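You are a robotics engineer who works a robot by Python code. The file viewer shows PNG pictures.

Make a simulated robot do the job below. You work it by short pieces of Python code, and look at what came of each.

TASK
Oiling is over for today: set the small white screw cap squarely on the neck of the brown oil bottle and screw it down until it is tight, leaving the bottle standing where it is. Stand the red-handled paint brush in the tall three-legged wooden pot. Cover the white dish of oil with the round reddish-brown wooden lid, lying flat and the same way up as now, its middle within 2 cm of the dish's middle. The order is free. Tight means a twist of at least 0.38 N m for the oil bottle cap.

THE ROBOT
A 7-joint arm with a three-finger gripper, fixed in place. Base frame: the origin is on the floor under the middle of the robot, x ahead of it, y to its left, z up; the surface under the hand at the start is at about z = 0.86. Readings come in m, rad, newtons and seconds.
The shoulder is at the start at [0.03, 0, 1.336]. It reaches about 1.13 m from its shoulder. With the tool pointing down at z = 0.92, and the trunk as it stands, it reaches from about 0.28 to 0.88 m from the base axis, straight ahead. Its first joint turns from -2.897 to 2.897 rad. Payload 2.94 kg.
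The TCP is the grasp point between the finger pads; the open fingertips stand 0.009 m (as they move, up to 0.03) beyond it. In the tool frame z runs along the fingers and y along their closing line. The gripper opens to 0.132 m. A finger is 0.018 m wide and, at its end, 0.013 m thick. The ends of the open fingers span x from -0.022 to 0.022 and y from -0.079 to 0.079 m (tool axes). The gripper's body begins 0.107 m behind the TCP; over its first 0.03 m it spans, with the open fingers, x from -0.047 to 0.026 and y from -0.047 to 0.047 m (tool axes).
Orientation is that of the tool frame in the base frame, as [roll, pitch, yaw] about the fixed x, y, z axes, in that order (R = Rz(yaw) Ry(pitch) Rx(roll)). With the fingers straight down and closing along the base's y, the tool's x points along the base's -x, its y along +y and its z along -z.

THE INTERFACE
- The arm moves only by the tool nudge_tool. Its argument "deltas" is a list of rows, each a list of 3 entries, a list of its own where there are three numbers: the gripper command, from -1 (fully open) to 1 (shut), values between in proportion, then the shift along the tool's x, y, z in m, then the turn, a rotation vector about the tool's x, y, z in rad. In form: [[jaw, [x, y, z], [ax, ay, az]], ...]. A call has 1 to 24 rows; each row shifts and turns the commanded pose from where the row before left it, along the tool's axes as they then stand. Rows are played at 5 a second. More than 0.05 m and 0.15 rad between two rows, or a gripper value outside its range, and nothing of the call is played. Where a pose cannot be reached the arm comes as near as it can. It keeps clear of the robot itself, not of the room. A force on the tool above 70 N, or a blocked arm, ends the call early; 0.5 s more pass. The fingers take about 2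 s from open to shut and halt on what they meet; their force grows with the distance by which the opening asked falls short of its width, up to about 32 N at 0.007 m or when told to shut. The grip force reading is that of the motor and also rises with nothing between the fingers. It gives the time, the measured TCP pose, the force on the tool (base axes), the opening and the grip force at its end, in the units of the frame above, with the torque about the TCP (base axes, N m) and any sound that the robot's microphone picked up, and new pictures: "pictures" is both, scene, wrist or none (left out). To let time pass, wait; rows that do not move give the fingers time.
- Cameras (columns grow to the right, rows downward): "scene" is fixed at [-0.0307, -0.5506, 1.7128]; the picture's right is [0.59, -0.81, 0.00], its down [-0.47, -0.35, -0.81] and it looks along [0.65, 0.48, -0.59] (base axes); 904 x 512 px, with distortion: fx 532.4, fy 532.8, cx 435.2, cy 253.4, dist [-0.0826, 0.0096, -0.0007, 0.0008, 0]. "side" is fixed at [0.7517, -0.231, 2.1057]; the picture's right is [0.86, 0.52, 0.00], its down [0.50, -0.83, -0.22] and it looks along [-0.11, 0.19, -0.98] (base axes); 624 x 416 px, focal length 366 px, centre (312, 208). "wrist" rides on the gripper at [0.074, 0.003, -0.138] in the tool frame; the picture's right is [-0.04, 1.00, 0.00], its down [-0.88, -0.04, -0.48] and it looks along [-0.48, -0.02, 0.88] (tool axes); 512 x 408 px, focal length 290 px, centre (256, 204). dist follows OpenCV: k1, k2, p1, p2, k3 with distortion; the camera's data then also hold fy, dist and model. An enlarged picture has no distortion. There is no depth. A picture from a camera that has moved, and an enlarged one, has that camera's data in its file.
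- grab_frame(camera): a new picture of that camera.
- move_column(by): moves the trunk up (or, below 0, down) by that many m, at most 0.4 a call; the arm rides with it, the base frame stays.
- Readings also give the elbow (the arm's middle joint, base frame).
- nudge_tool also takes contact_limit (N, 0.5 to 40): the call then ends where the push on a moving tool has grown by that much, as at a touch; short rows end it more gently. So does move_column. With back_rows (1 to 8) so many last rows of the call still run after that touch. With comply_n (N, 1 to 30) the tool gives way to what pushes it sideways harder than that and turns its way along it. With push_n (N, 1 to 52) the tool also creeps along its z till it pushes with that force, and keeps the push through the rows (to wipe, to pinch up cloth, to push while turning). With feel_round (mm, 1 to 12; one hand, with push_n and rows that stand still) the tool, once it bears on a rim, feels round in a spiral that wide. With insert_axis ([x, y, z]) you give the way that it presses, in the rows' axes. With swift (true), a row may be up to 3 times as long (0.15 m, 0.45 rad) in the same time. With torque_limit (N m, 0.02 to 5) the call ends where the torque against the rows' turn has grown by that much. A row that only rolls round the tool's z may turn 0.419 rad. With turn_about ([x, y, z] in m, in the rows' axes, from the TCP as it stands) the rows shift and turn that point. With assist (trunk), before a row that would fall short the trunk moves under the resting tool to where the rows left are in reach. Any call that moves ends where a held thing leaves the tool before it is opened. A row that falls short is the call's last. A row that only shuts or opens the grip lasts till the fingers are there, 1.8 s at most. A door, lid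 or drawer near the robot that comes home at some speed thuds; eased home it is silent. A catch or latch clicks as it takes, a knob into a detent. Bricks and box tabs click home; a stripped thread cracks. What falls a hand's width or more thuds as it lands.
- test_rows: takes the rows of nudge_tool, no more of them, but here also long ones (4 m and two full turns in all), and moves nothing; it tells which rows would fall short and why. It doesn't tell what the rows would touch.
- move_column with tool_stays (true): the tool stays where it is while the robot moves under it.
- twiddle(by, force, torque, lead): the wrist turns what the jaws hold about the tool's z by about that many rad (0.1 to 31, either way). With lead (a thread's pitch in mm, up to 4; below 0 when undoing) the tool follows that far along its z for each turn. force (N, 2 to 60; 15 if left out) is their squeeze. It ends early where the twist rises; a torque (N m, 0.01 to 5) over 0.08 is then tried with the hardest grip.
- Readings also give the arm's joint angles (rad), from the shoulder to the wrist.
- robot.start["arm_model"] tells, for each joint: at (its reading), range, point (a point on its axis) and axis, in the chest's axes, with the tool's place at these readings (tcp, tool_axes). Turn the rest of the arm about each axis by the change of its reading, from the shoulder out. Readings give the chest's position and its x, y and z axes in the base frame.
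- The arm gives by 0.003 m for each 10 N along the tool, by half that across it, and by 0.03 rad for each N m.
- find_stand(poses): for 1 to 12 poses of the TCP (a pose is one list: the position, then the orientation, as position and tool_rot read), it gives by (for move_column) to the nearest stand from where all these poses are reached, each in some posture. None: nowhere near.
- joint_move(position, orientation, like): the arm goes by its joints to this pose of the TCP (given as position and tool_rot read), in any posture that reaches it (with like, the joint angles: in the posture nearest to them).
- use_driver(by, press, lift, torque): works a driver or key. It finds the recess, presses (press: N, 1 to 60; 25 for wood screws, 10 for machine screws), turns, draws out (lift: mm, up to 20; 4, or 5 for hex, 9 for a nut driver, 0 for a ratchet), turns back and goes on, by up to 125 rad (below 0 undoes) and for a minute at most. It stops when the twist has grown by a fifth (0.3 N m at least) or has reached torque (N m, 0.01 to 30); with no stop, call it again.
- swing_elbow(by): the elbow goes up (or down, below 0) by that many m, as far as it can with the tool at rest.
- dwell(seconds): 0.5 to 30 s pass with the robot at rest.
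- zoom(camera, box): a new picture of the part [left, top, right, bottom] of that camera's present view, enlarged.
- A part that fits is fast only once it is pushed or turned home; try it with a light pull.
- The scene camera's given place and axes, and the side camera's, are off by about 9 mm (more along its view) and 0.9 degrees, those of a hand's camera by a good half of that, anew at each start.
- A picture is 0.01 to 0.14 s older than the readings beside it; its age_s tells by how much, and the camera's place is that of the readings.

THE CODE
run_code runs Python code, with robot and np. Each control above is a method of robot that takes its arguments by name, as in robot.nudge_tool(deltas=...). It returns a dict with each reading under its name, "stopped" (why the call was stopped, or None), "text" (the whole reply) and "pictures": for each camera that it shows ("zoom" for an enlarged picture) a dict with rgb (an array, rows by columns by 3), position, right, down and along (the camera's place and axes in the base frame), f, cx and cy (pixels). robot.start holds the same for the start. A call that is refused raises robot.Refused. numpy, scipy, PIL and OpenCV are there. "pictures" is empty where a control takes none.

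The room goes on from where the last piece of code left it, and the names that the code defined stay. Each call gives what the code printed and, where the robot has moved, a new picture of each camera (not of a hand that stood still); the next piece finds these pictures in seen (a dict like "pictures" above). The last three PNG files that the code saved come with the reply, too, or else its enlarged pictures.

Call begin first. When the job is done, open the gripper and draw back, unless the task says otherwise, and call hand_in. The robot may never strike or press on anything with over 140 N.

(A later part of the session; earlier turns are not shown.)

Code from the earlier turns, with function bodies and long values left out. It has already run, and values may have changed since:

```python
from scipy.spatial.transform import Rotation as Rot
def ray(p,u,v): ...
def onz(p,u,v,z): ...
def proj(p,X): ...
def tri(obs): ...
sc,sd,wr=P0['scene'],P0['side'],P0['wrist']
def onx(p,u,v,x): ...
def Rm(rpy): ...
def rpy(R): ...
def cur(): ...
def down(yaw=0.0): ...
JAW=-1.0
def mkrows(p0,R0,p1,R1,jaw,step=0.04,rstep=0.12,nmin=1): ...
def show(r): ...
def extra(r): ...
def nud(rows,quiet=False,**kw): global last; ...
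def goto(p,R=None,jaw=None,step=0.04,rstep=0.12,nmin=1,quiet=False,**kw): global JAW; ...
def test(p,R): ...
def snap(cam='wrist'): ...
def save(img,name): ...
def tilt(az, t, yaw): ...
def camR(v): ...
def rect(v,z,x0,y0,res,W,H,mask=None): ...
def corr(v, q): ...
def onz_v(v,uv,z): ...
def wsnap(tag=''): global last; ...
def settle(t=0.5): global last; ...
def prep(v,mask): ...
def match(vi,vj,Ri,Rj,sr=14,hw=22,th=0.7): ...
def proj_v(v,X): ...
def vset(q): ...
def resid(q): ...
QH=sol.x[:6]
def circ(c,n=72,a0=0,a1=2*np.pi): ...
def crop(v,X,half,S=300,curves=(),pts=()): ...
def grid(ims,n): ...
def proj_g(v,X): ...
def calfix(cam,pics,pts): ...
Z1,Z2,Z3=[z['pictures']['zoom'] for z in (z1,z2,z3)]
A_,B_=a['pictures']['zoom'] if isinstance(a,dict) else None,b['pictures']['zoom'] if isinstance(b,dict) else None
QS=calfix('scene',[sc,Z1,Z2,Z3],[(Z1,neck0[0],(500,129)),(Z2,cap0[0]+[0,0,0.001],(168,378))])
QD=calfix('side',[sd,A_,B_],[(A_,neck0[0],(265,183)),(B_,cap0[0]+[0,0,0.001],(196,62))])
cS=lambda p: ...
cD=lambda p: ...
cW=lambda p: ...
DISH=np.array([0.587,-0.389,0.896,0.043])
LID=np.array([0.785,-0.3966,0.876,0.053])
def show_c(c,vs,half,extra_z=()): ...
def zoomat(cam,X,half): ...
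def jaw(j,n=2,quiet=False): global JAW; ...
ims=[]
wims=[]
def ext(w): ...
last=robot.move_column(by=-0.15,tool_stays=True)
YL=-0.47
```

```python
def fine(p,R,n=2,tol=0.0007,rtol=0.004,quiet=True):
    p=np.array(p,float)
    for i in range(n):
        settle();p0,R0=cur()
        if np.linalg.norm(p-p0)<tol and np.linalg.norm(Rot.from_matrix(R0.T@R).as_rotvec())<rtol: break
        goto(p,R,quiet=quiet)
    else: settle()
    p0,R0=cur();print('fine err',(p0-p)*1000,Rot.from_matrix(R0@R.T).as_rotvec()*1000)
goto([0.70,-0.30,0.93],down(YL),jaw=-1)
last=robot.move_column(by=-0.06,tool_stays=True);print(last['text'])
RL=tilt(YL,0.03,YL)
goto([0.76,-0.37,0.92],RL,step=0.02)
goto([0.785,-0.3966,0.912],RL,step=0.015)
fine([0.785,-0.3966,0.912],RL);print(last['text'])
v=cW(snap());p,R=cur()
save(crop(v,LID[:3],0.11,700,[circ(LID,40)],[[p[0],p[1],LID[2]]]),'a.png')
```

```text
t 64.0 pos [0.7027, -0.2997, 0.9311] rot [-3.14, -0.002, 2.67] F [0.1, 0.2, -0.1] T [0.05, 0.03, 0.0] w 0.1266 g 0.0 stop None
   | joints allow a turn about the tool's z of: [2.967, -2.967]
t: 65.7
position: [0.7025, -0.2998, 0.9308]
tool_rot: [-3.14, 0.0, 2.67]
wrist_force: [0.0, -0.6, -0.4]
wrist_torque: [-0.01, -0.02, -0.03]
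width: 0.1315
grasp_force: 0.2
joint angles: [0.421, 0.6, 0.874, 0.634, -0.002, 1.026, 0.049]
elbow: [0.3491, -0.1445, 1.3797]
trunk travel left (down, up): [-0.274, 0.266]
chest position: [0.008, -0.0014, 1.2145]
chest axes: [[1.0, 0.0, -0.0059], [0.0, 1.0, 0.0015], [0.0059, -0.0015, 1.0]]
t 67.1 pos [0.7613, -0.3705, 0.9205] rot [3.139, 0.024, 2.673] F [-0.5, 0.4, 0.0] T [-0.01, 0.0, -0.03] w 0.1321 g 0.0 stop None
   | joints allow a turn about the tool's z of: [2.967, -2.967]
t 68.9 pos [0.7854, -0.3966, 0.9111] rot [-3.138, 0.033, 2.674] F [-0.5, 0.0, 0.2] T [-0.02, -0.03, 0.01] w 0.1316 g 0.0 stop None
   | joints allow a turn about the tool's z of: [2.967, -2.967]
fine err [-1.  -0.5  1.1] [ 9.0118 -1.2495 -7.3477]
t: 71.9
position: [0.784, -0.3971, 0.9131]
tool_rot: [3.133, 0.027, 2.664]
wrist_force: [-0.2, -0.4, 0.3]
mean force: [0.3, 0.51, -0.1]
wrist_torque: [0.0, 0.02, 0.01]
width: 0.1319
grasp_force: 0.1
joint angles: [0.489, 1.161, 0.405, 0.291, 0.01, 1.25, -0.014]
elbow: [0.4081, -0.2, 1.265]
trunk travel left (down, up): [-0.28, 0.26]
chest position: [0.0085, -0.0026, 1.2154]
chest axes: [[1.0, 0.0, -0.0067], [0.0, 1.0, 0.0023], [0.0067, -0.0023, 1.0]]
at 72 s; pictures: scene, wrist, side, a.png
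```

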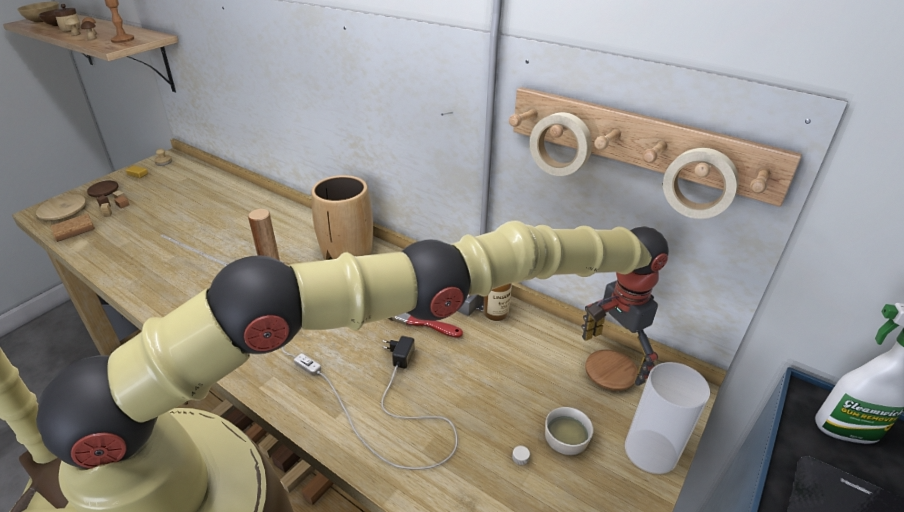

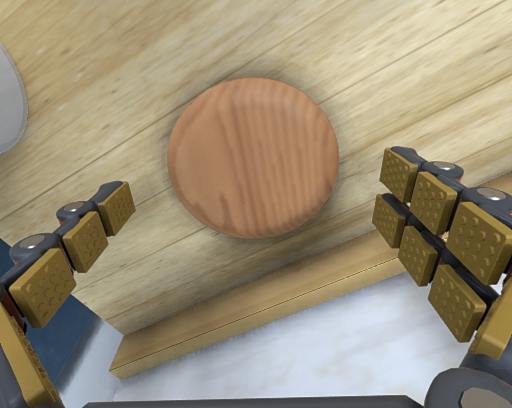

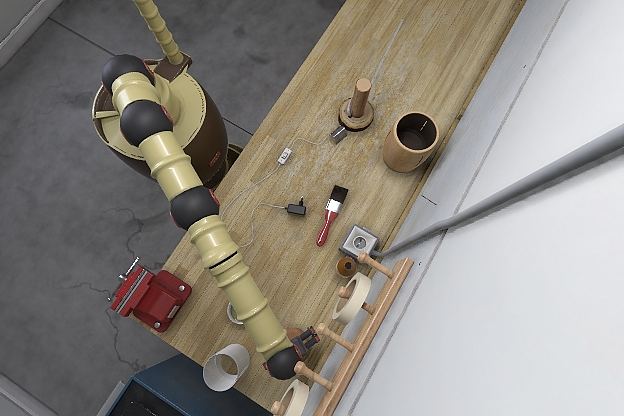

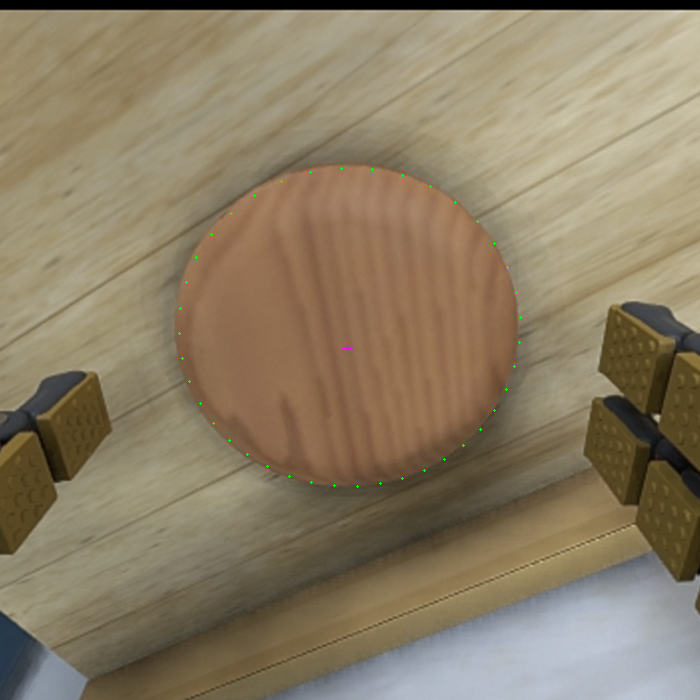

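```python
J=lambda w:float(np.clip(1-w/0.066,-1,1))
PL=np.array([0.7845,-0.3966,0.885])
goto(PL,RL,step=0.004,contact_limit=6)
fine(PL,RL)
jaw(J(0.114),3)
jaw(J(0.097),5)
settle();show(last);extra(last)
v=zoomat('scene',LID[:3],0.11);save(v['rgb'],'a.png')
```

```text
t 74.0 pos [0.7843, -0.3964, 0.884] rot [-3.141, 0.03, 2.673] F [0.2, -0.6, 0.6] T [0.02, 0.02, 0.0] w 0.1319 g 0.0 stop None
   | joints allow a turn about the tool's z of: [2.967, -2.967]
fine err [-0.8 -0.6 -1.9] [-0.5283  0.2679  1.3896]
t 77.9 pos [0.7838, -0.3976, 0.8832] rot [-3.141, 0.028, 2.673] F [0.3, 0.6, -0.5] T [-0.01, -0.02, 0.0] w 0.1139 g 0.0 stop None
   | mean force: [0.09, -0.02, -0.21]
   | joints allow a turn about the tool's z of: [2.967, -2.967]
t 79.7 pos [0.7832, -0.3971, 0.8833] rot [3.141, 0.03, 2.671] F [-0.7, -0.2, 1.5] T [0.09, 0.01, 0.03] w 0.107 g 28.4 stop None
   | mean force: [0.09, 0.41, 0.74]
   | joints allow a turn about the tool's z of: [2.967, -2.967]
t 80.2 pos [0.7833, -0.3971, 0.8833] rot [3.141, 0.03, 2.671] F [-0.4, 0.6, 1.2] T [0.1, 0.01, -0.04] w 0.107 g 27.9 stop None
   | mean force: [-0.44, -0.36, 1.58]
at 80 s; pictures: scene, wrist, side, a.png
```

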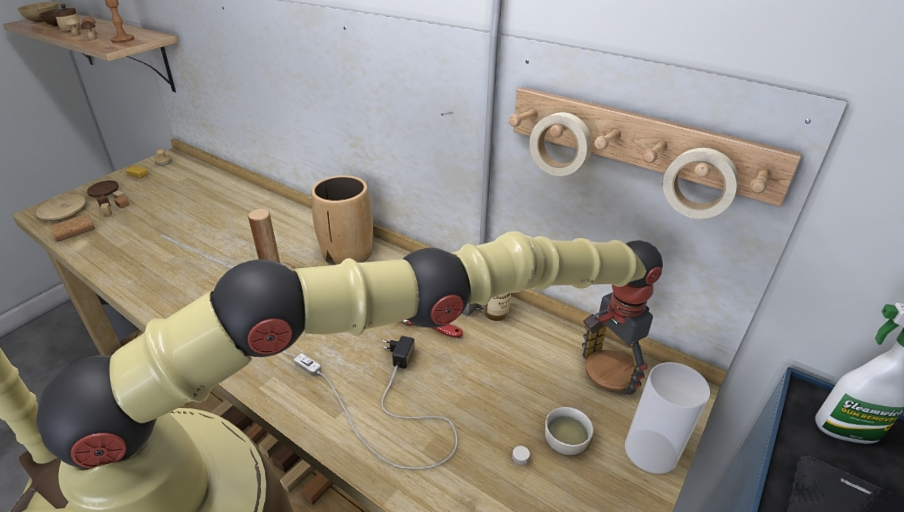

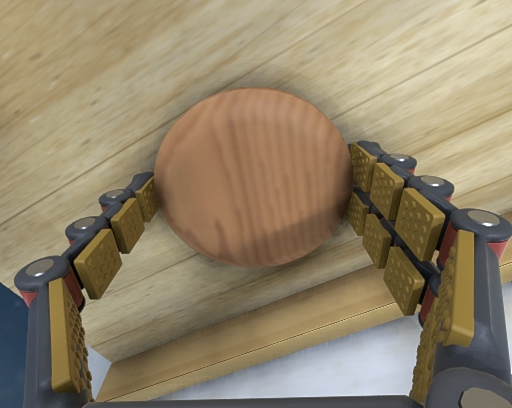

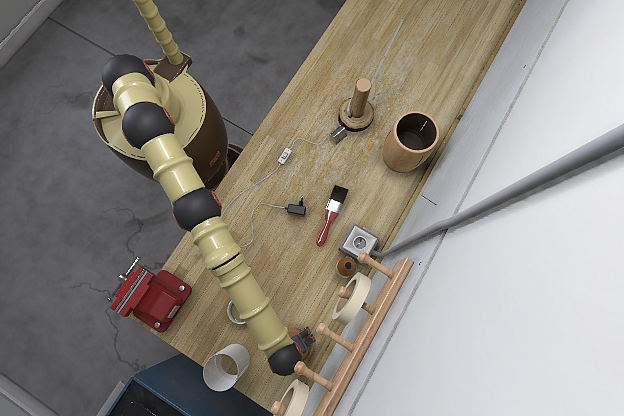

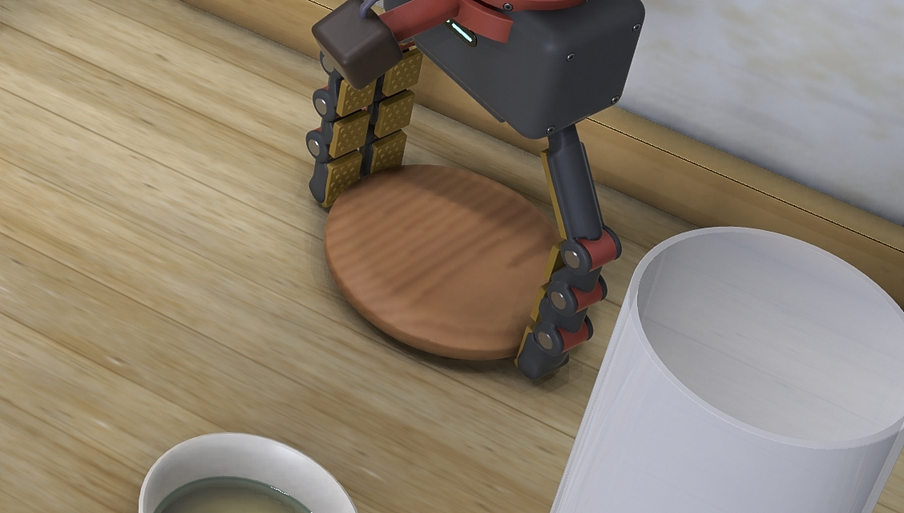

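```python
pg,Rg=cur();LID_off=np.r_[LID[:2],0.861]-pg;print(LID_off)
goto(pg+[-0.004,0.002,0.025],RL,step=0.006)
goto([0.72,-0.33,0.945],RL,step=0.015)
goto([0.65,-0.32,0.95],RL,step=0.015)
settle(1);show(last);extra(last)
p,R=cur()
v=zoomat('scene',p+[0,0,-0.02],0.13)
c_=p+LID_off
save(crop(v,c_,0.1,800,[circ([c_[0],c_[1],c_[2]+0.014,0.053],40)]),'a.png')
```

```text
[ 0.0017  0.0005 -0.0223]
t 81.7 pos [0.7786, -0.3953, 0.9088] rot [-3.136, 0.03, 2.673] F [0.6, 0.0, -0.7] T [-0.02, -0.03, 0.02] w 0.1073 g 0.0 stop None
   | joints allow a turn about the tool's z of: [2.967, -2.967]
t 83.1 pos [0.7543, -0.3677, 0.9219] rot [-3.139, 0.027, 2.674] F [0.0, 0.4, -0.7] T [0.02, 0.01, -0.04] w 0.0966 g 0.1 stop stopped in row 5: the held thing left the tool; the commanded pose is now the measured one
   | joints allow a turn about the tool's z of: [2.967, -2.967]
   | stopped in row 5: the held thing left the tool; the commanded pose is now the measured one
t 85.4 pos [0.6487, -0.3198, 0.9503] rot [-3.139, 0.036, 2.673] F [-0.4, 0.6, -0.5] T [0.03, -0.01, 0.02] w 0.0966 g 0.0 stop None
   | joints allow a turn about the tool's z of: [2.967, -2.967]
t 86.4 pos [0.6484, -0.3193, 0.9507] rot [-3.139, 0.036, 2.673] F [-0.5, 0.3, -0.7] T [-0.01, 0.0, -0.02] w 0.0966 g 0.1 stop None
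   | mean force: [-0.2, -0.09, 0.28]
at 86 s; pictures: scene, wrist, side, a.png
```

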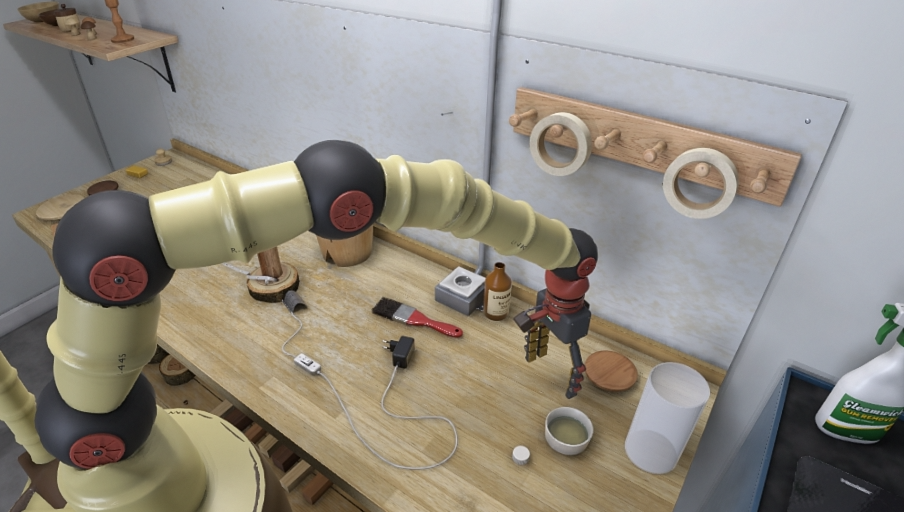

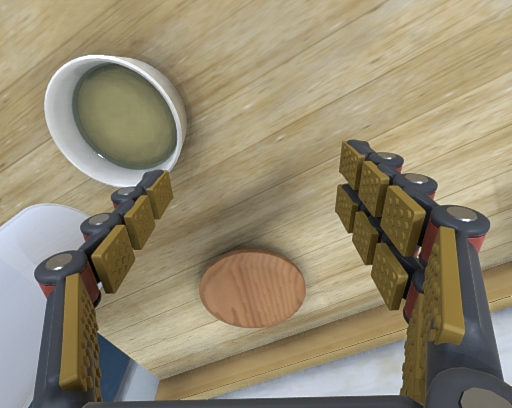

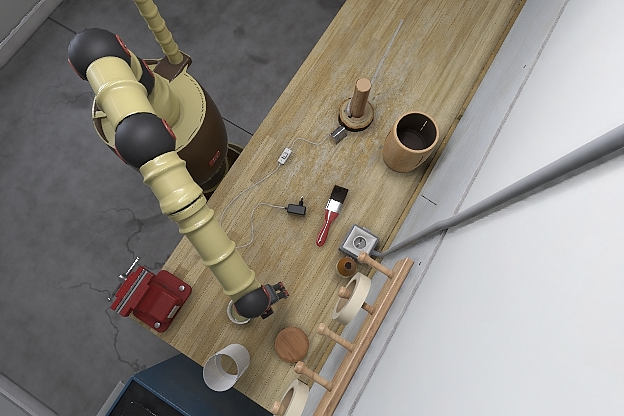

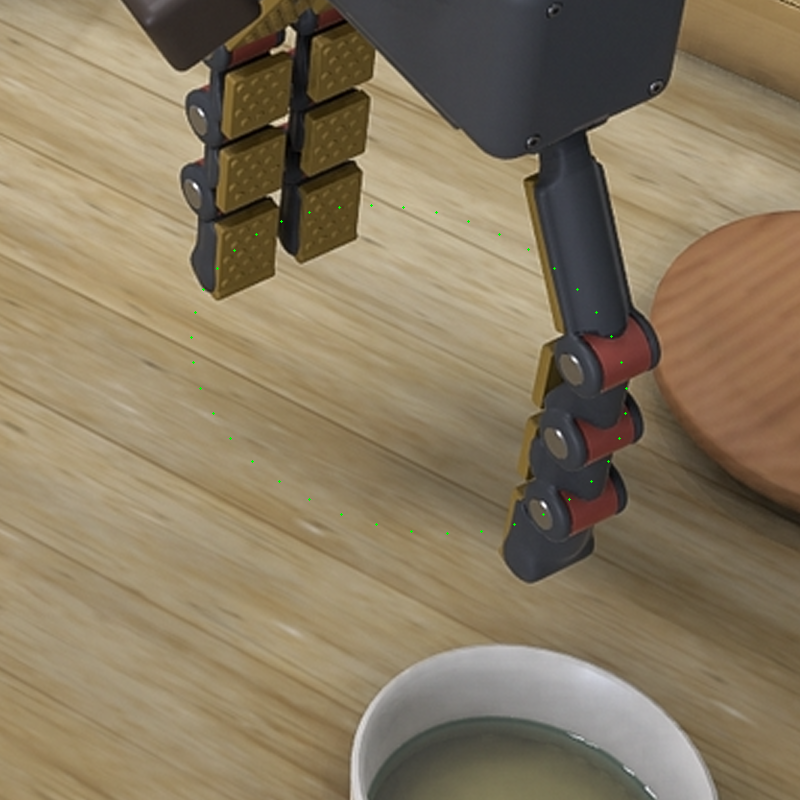

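```python
class Stop(Exception): pass
def go(*a,**k):
    r=goto(*a,**k)
    if r['stopped']: raise Stop(r['stopped'])
    return r
v1=zoomat('scene',LID[:3],0.08);v2=zoomat('side',LID[:3],0.12)
az=-0.85
go([0.68,-0.27,0.97],down(az),jaw=-1)
test([0.70,-0.29,0.915],tilt(az,1.0,az))
go([0.70,-0.29,0.96],tilt(az,1.0,az))
go([0.70,-0.29,0.915],tilt(az,1.0,az),step=0.01,contact_limit=5);settle()
v3=zoomat('wrist',LID[:3],0.075)
save(v3['rgb'],'a.png')
save(grid([crop(v,LID[:3],0.07,600,[circ(LID,40)]) for v in (v1,v2)],2),'b.png')
```

```text
t 88.5 pos [0.6819, -0.2721, 0.9692] rot [3.139, 0.0, 2.293] F [0.5, -0.7, 0.5] T [0.01, 0.03, 0.0] w 0.132 g 0.0 stop None
   | joints allow a turn about the tool's z of: [2.443, -3.316]
every row is in reach
t 91.5 pos [0.6998, -0.2888, 0.9603] rot [3.14, 0.996, 2.282] F [1.3, 0.2, 0.0] T [0.0, -0.01, 0.02] w 0.132 g 0.2 stop None
   | joints allow a turn about the tool's z of: [0.698, -5.76]
t 93.9 pos [0.6997, -0.2901, 0.9145] rot [-3.141, 1.006, 2.291] F [-0.5, 0.7, -0.1] T [-0.01, 0.0, 0.02] w 0.132 g 0.0 stop None
   | joints allow a turn about the tool's z of: [0.698, -5.76]
at 94 s; pictures: scene, wrist, side, a.png, b.png
```

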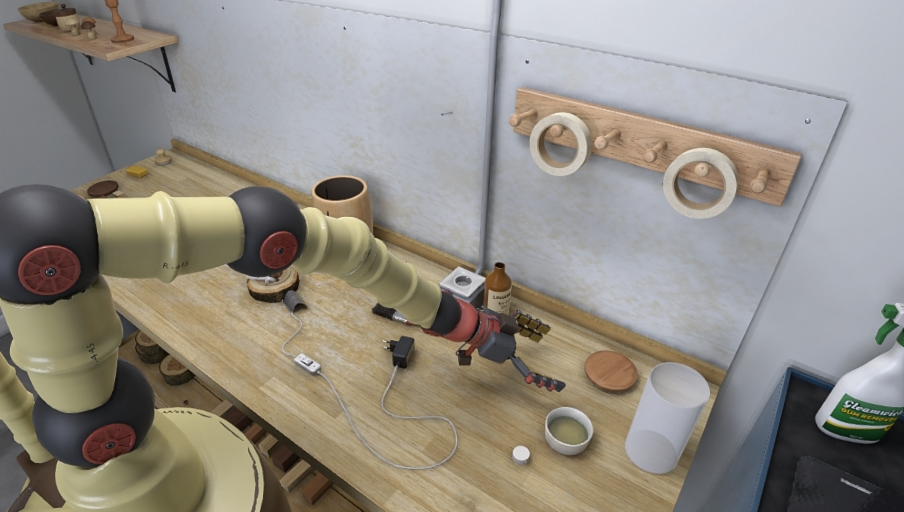

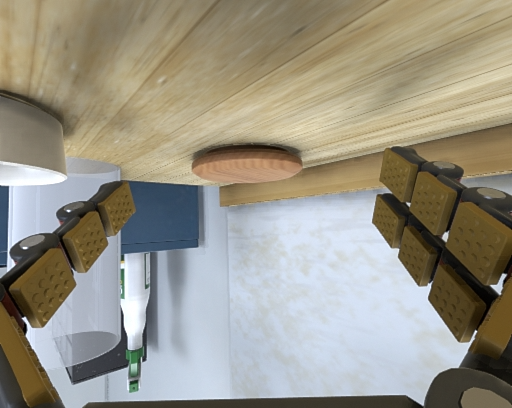

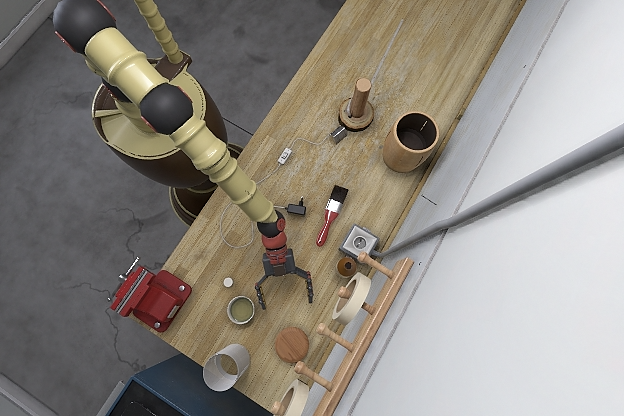

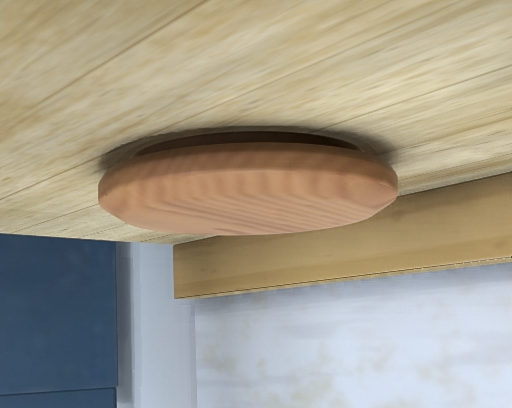

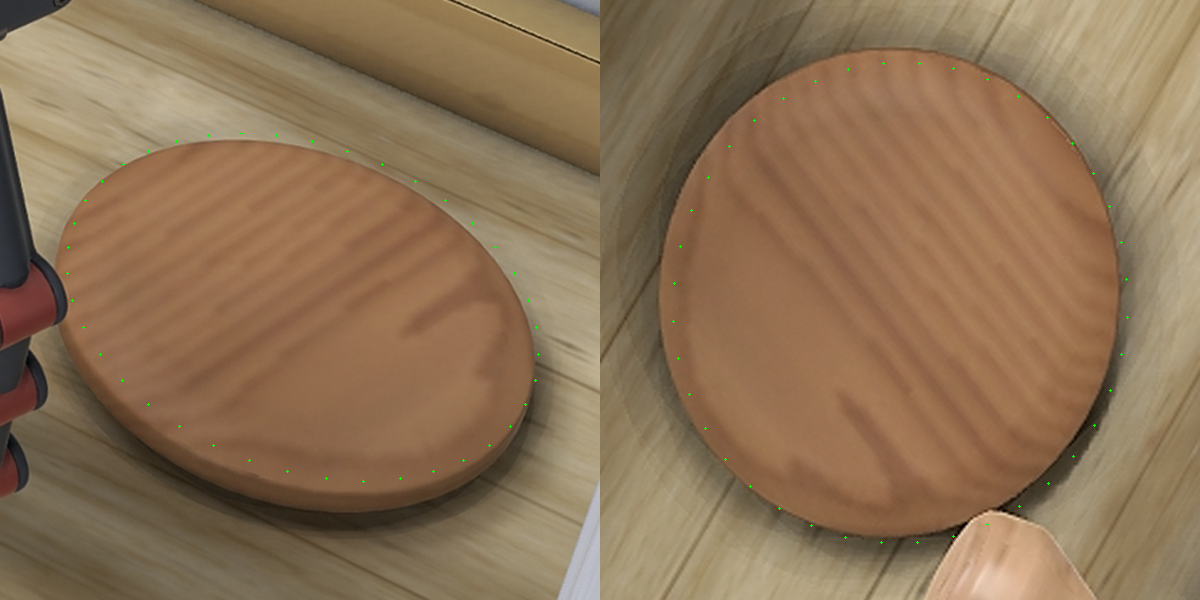

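```python
LID=np.array([0.7815,-0.396,0.875,0.0535])
go([0.70,-0.29,0.96],tilt(az,1.0,az),step=0.02)
go([0.70,-0.30,0.94],RL)
go([0.76,-0.37,0.92],RL,step=0.02)
go([0.7815,-0.396,0.912],RL,step=0.015);settle()
v=cW(snap());p,R=cur()
save(crop(v,LID[:3],0.09,600,[circ(LID,40)],[[p[0],p[1],LID[2]]]),'a.png')
PL=np.array([0.7812,-0.396,0.8845])
go(PL,RL,step=0.004,contact_limit=6);settle();show(last)
```

```text
t 95.4 pos [0.7, -0.2914, 0.9597] rot [-3.139, 1.003, 2.297] F [-0.3, -0.7, 0.3] T [0.01, 0.01, 0.02] w 0.132 g 0.1 stop None
   | joints allow a turn about the tool's z of: [0.698, -5.76]
t 97.8 pos [0.7, -0.2975, 0.9415] rot [3.139, 0.03, 2.675] F [-0.9, 1.1, 0.6] T [-0.01, 0.02, -0.01] w 0.132 g 0.0 stop None
   | joints allow a turn about the tool's z of: [2.967, -2.967]
t 99.5 pos [0.7585, -0.3717, 0.919] rot [3.141, 0.03, 2.675] F [0.3, 0.2, 0.5] T [0.02, -0.03, -0.03] w 0.132 g 0.0 stop None
   | joints allow a turn about the tool's z of: [2.967, -2.967]
t 101.3 pos [0.7832, -0.398, 0.9123] rot [3.14, 0.028, 2.664] F [0.6, -0.6, -0.9] T [-0.02, 0.01, -0.02] w 0.132 g 0.0 stop None
   | joints allow a turn about the tool's z of: [2.967, -2.967]
t 103.7 pos [0.7803, -0.3943, 0.8841] rot [-3.133, 0.031, 2.674] F [0.6, -0.3, -0.7] T [-0.02, 0.02, 0.05] w 0.1315 g 0.0 stop None
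   | joints allow a turn about the tool's z of: [2.967, -2.967]
t 104.2 pos [0.7802, -0.3941, 0.8842] rot [-3.133, 0.031, 2.674] F [0.1, -0.3, 0.2] T [0.03, -0.01, 0.01] w 0.1318 g 0.2 stop None
at 104 s; pictures: scene, wrist, side, a.png
```

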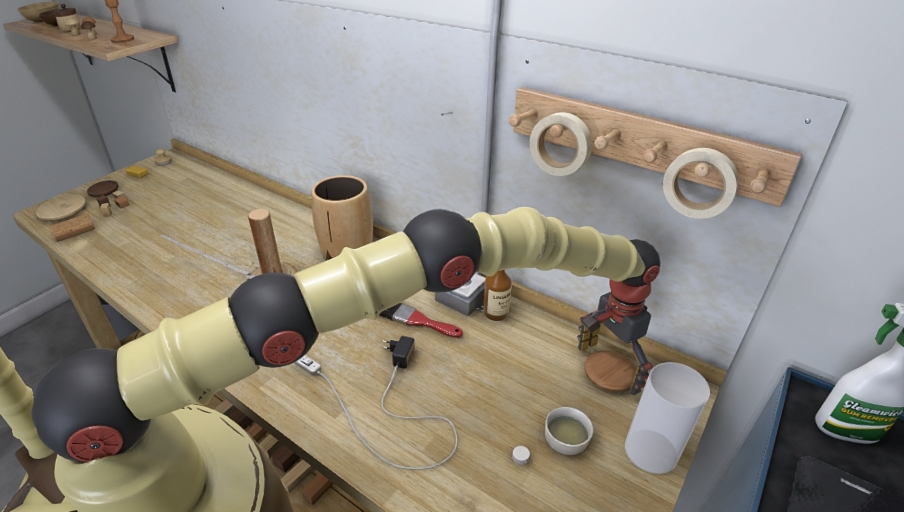

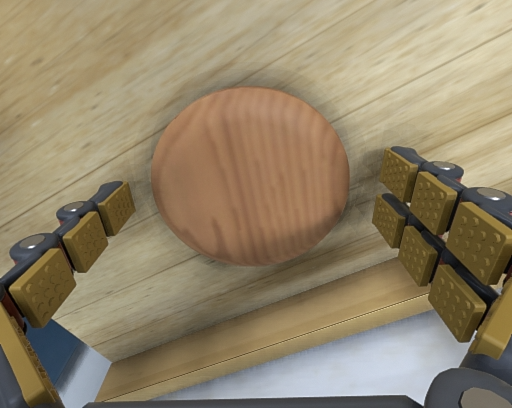

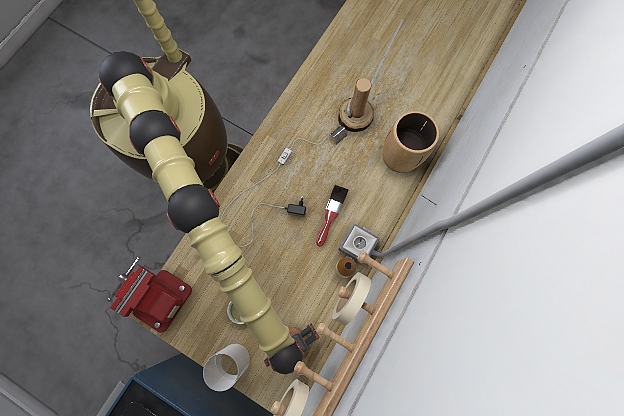

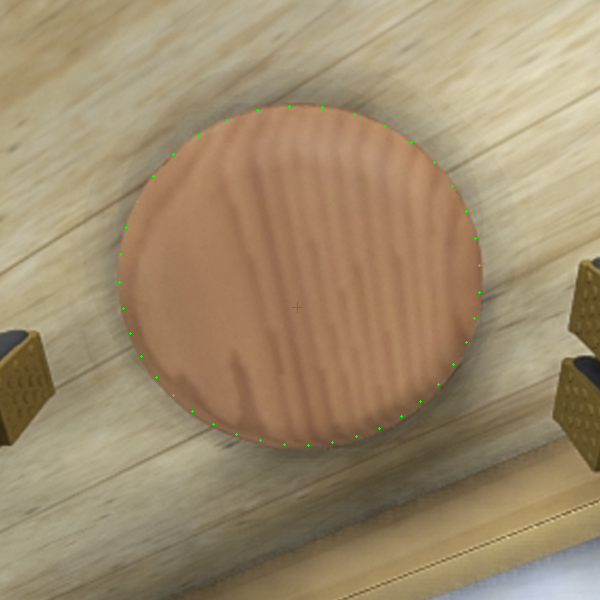

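```python
fine(PL,RL,n=1)
jaw(1,6);settle();show(last);extra(last)
pg,Rg=cur();w0=snap()['rgb']
go(pg+[0,0,0.004],Rg,step=0.002)
for i in range(3): settle();show(last);extra(last)
jaw(1,2);jaw(1,2)
w1=snap()['rgb']
save(np.hstack([w0,w1]),'a.png')
```

```text
fine err [ 0.1  0.3 -1.3] [-0.3752 -2.0519  2.4257]
t 108.0 pos [0.7818, -0.3954, 0.8856] rot [-3.141, 0.026, 2.674] F [0.4, 0.7, 2.0] T [-0.06, -0.03, -0.01] w 0.1064 g 30.5 stop None
   | mean force: [0.17, 0.11, 0.97]
   | joints allow a turn about the tool's z of: [2.967, -2.967]
t 108.5 pos [0.7818, -0.3954, 0.8856] rot [-3.141, 0.026, 2.674] F [0.4, 0.5, 1.4] T [-0.04, 0.0, 0.02] w 0.1064 g 30.8 stop None
   | mean force: [-0.23, 0.18, 1.51]
t 109.4 pos [0.7831, -0.3951, 0.8874] rot [3.14, 0.026, 2.674] F [0.6, -0.3, -1.7] T [-0.01, 0.02, 0.01] w 0.1064 g 30.3 stop None
   | joints allow a turn about the tool's z of: [2.967, -2.967]
t 109.9 pos [0.7819, -0.3962, 0.8881] rot [3.14, 0.026, 2.674] F [0.5, -0.5, -0.9] T [0.04, 0.02, 0.0] w 0.1064 g 30.9 stop None
   | mean force: [0.06, 0.07, -1.07]
t 110.4 pos [0.782, -0.3963, 0.8879] rot [3.14, 0.026, 2.674] F [0.1, 0.0, -1.1] T [0.01, 0.01, 0.01] w 0.1064 g 30.1 stop None
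   | mean force: [0.19, -0.06, -0.81]
t 110.9 pos [0.782, -0.3963, 0.888] rot [3.14, 0.026, 2.674] F [0.1, 0.6, -0.7] T [-0.01, -0.01, 0.02] w 0.1064 g 30.6 stop None
   | mean force: [-0.25, -0.11, -1.02]
t 111.3 pos [0.782, -0.3963, 0.8879] rot [3.14, 0.026, 2.674] F [0.0, -0.3, -0.9] T [0.01, 0.0, 0.01] w 0.1064 g 30.3 stop None
   | mean force: [0.1, 0.11, -0.79]
   | joints allow a turn about the tool's z of: [2.967, -2.967]
t 111.8 pos [0.782, -0.3963, 0.8879] rot [3.14, 0.026, 2.674] F [0.1, 0.0, -2.2] T [0.01, 0.03, 0.0] w 0.1064 g 30.3 stop None
   | mean force: [-0.39, 0.11, -0.93]
   | joints allow a turn about the tool's z of: [2.967, -2.967]
at 112 s; pictures: scene, wrist, side, a.png
```

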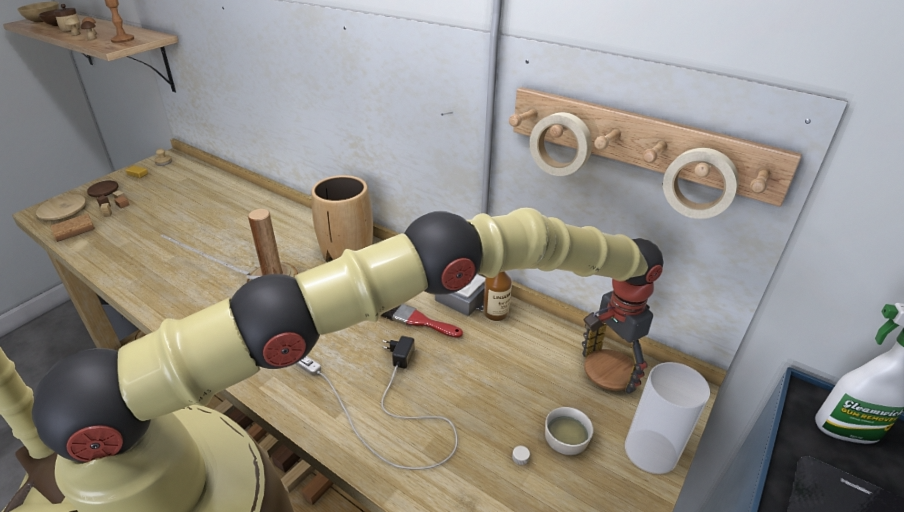

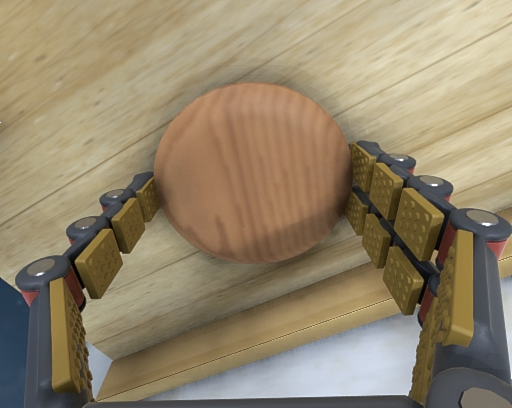

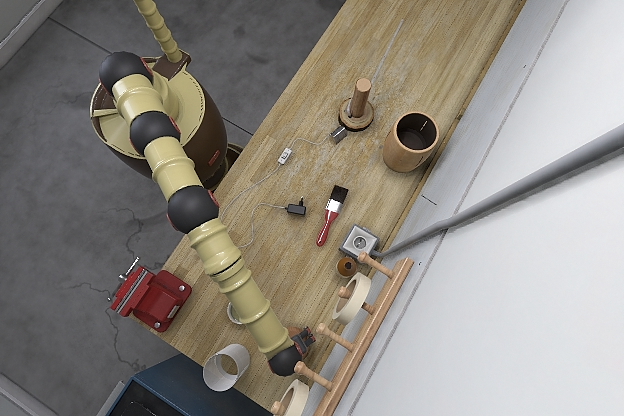

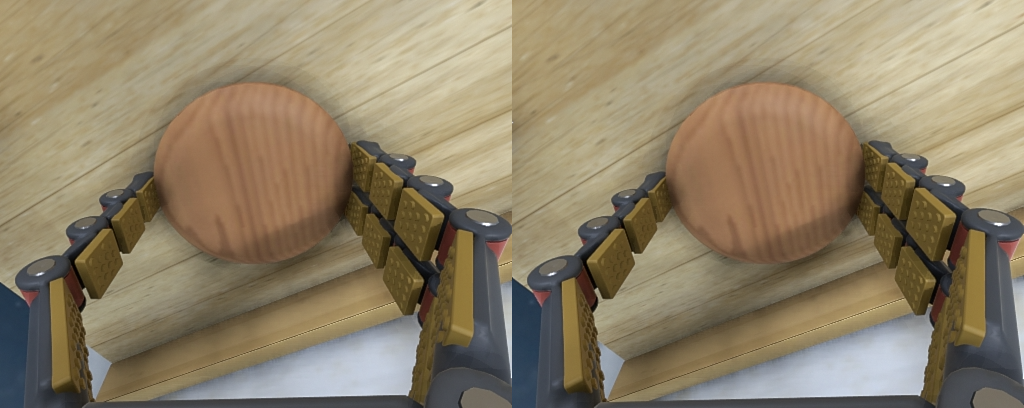

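```python
RLg=Rg.copy();LID_off=np.r_[LID[:2],0.861]-pg;print(LID_off)
go([0.775,-0.39,0.896],RLg,step=0.004)
go([0.71,-0.315,0.90],RLg,step=0.01)
go([0.69,-0.315,0.945],RLg,step=0.01)
go([0.61,-0.36,0.945],RLg,step=0.01)
settle();show(last);extra(last)
p,R=cur();c_=p+LID_off
v=zoomat('scene',c_,0.13)
save(crop(v,c_,0.1,800,[circ([c_[0],c_[1],c_[2]+0.014,0.0535],40),circ(DISH,30)]),'a.png')
```

```text
[-0.0003 -0.0006 -0.0246]
t 112.9 pos [0.7756, -0.3902, 0.8967] rot [3.14, 0.026, 2.674] F [-0.1, -0.2, -1.4] T [-0.02, -0.02, 0.0] w 0.1064 g 29.8 stop None
   | joints allow a turn about the tool's z of: [2.967, -2.967]
t 115.6 pos [0.709, -0.3128, 0.8993] rot [3.139, 0.024, 2.673] F [0.1, 0.7, -1.7] T [-0.01, -0.01, 0.01] w 0.1064 g 29.8 stop None
   | joints allow a turn about the tool's z of: [2.967, -2.967]
t 118.0 pos [0.6911, -0.3154, 0.9449] rot [-3.139, 0.032, 2.674] F [0.4, -0.6, -0.4] T [0.0, 0.01, -0.02] w 0.1064 g 29.9 stop None
   | joints allow a turn about the tool's z of: [2.967, -2.967]
t 120.4 pos [0.6098, -0.3593, 0.9461] rot [-3.138, 0.021, 2.674] F [0.1, 1.1, -1.7] T [-0.04, -0.01, 0.03] w 0.1064 g 30.0 stop None
   | joints allow a turn about the tool's z of: [2.967, -2.793]
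t 120.9 pos [0.6098, -0.3592, 0.9462] rot [-3.136, 0.021, 2.674] F [-0.2, -0.2, -1.5] T [0.0, -0.01, -0.04] w 0.1064 g 30.5 stop None
   | mean force: [-0.15, 0.3, -0.87]
at 121 s; pictures: scene, wrist, side, a.png
```

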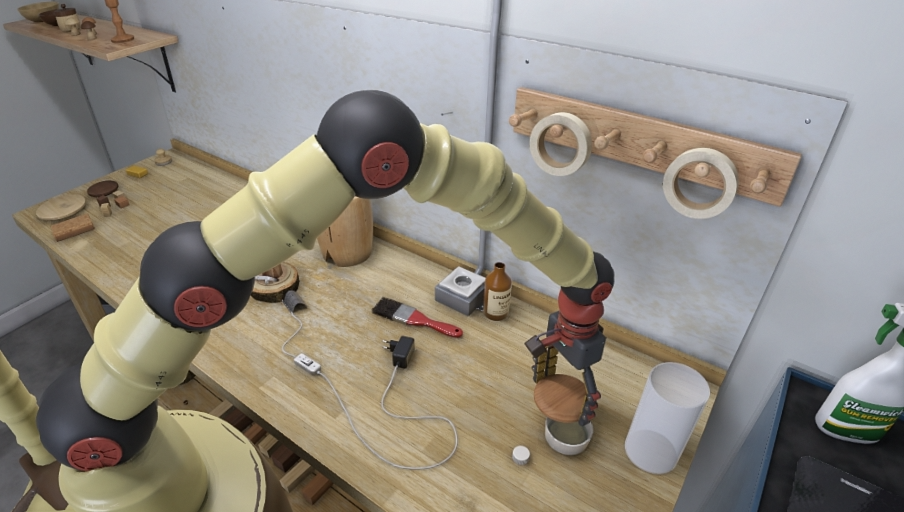

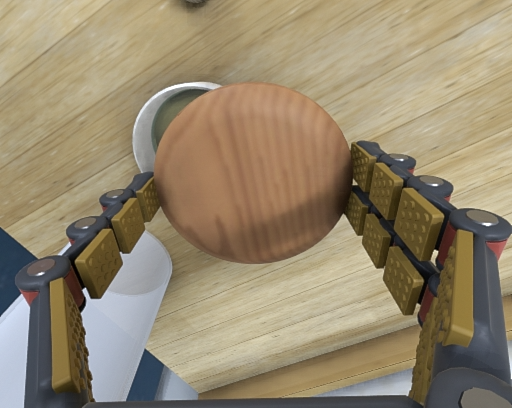

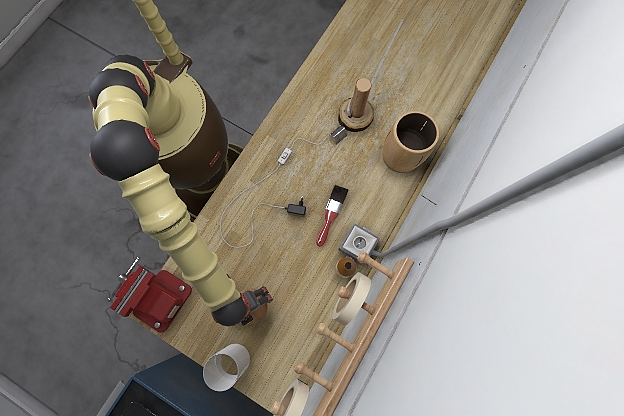

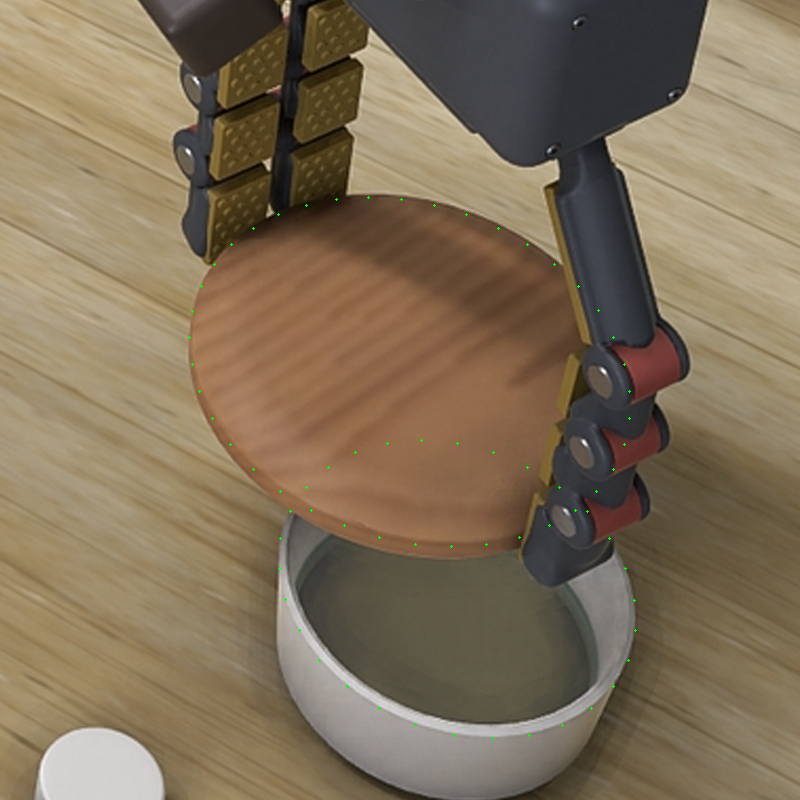

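```python
DISH=np.array([0.5872,-0.389,0.8955,0.043])
PD=np.r_[DISH[:2],0.8955]-LID_off
go(PD+[0,0,0.015],RLg,step=0.008)
go(PD+[0,0,0.005],RLg,step=0.004)
fine(PD+[0,0,0.005],RLg,n=3)
p,R=cur()
r=goto(p+[0,0,-0.012],R,step=0.0007,contact_limit=2.5)
settle();show(last);extra(last)
p,R=cur();c_=p+LID_off;print(c_)
v=zoomat('scene',c_,0.13)
save(crop(v,c_,0.1,800,[circ([c_[0],c_[1],c_[2]+0.014,0.0535],40),circ([*DISH[:2],0.872,0.042],30)]),'a.png')
```

```text
t 122.3 pos [0.5869, -0.3883, 0.9332] rot [3.141, 0.03, 2.673] F [0.1, -0.3, -1.5] T [0.03, 0.03, -0.01] w 0.1064 g 30.1 stop None
   | joints allow a turn about the tool's z of: [3.142, -2.793]
t 124.0 pos [0.5874, -0.3899, 0.927] rot [3.141, 0.028, 2.674] F [0.0, -0.3, -0.2] T [0.01, -0.02, -0.02] w 0.1064 g 30.4 stop None
   | joints allow a turn about the tool's z of: [3.142, -2.793]
fine err [ 1.5 -0.2 -0.5] [ 7.3437  5.2515 -0.9079]
t 129.9 pos [0.5883, -0.3885, 0.9208] rot [3.14, 0.02, 2.671] F [1.2, 0.1, 1.8] T [-0.11, -0.08, -0.01] w 0.1064 g 30.2 stop stopped in row 9: the force on the tool changed by as much as was asked; the commanded pose now lies on the row's line, as far along as the tool got
   | joints allow a turn about the tool's z of: [3.142, -2.793]
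   | stopped in row 9: the force on the tool changed by as much as was asked; the commanded pose now lies on the row's line, as far along as the tool got
t 130.4 pos [0.5883, -0.3885, 0.9208] rot [3.14, 0.02, 2.671] F [-0.4, -0.6, 1.9] T [-0.06, -0.02, -0.04] w 0.1064 g 30.4 stop None
   | mean force: [0.4, -0.46, 0.89]
[ 0.588  -0.3891  0.8962]
at 130 s; pictures: scene, wrist, side, a.png
```

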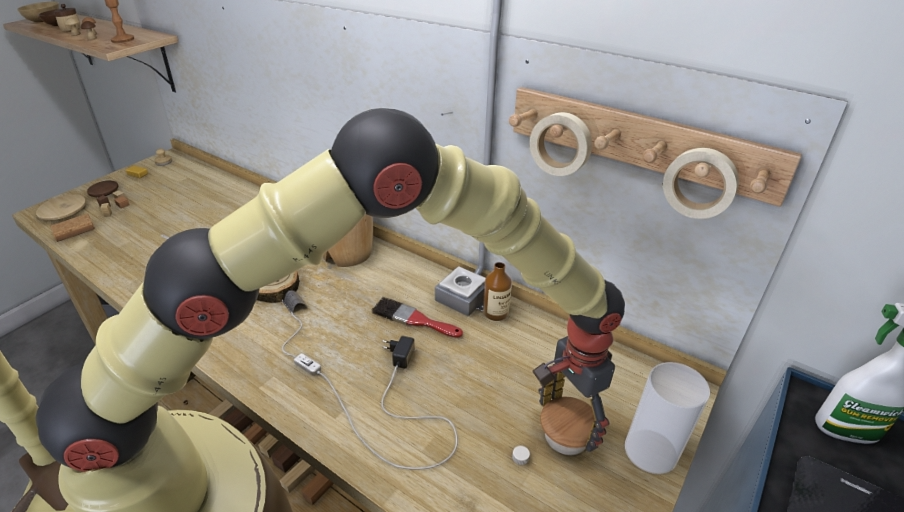

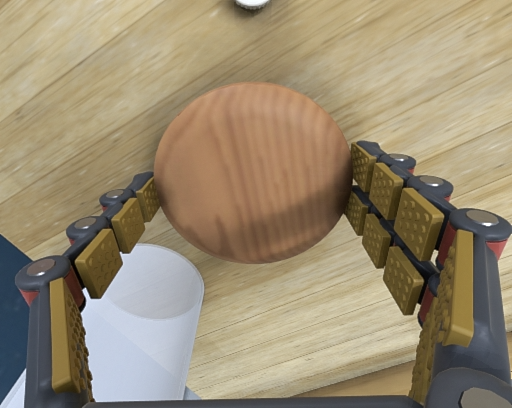

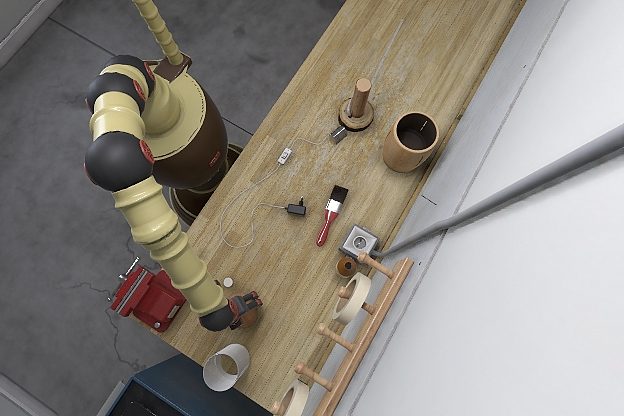

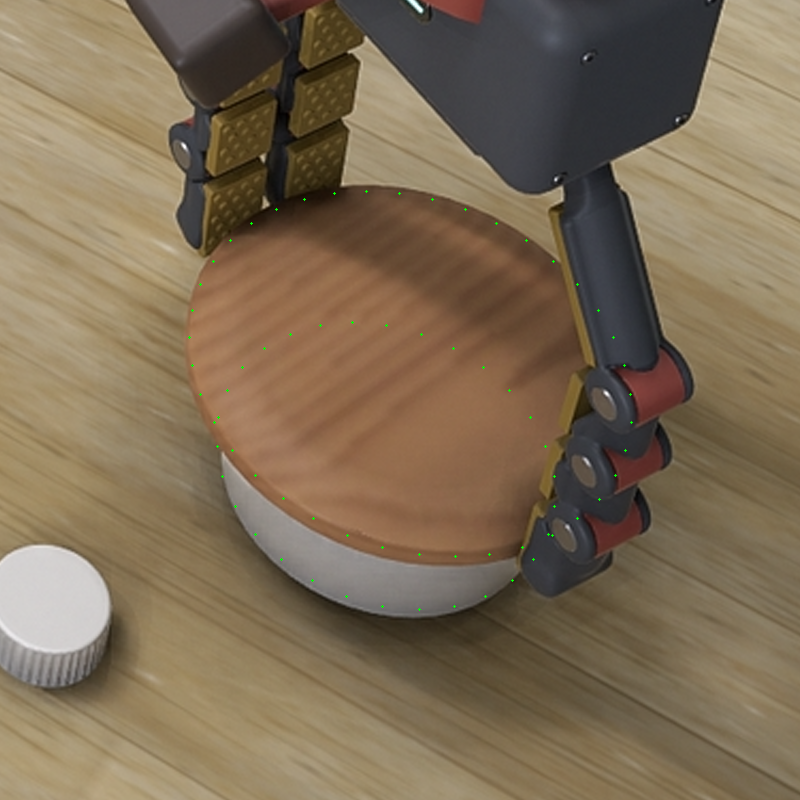

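```python
jaw(J(0.122),5);settle()
p,R=cur()
go(p+[0,0,0.04],R,step=0.01)
go([0.56,-0.25,1.02],down(-0.3),jaw=-1)
go([0.6,0.03,1.03],down(0.0));settle()
LID2=np.array([0.5875,-0.389,0.8962+0.014,0.0535])
v1=zoomat('scene',LID2[:3],0.09);v2=zoomat('side',LID2[:3],0.12)
save(grid([crop(v,LID2[:3],0.08,600,[circ(LID2,40)]) for v in (v1,v2)],2),'a.png')
vb=cW(snap())
```

```text
t 132.2 pos [0.588, -0.3883, 0.9208] rot [3.138, 0.018, 2.671] F [-0.3, 0.2, 0.1] T [-0.01, 0.0, 0.0] w 0.1222 g 0.1 stop None
   | mean force: [-0.34, 0.08, 0.29]
   | joints allow a turn about the tool's z of: [3.142, -2.793]
t 134.2 pos [0.588, -0.3882, 0.9583] rot [3.138, 0.018, 2.671] F [0.2, 0.2, 0.2] T [0.01, 0.01, -0.02] w 0.1222 g 0.0 stop None
   | joints allow a turn about the tool's z of: [3.142, -2.793]
t 135.8 pos [0.5623, -0.2513, 1.0203] rot [-3.137, 0.004, 2.842] F [0.7, -0.2, -0.5] T [0.05, -0.01, 0.0] w 0.1319 g 0.1 stop None
   | joints allow a turn about the tool's z of: [3.142, -2.793]
t 138.4 pos [0.5967, 0.0308, 1.0296] rot [3.14, 0.001, 3.141] F [-0.5, 0.0, -0.1] T [0.01, -0.04, 0.03] w 0.1319 g 0.2 stop None
   | joints allow a turn about the tool's z of: [2.967, -2.967]
at 139 s; pictures: scene, wrist, side, a.png
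```

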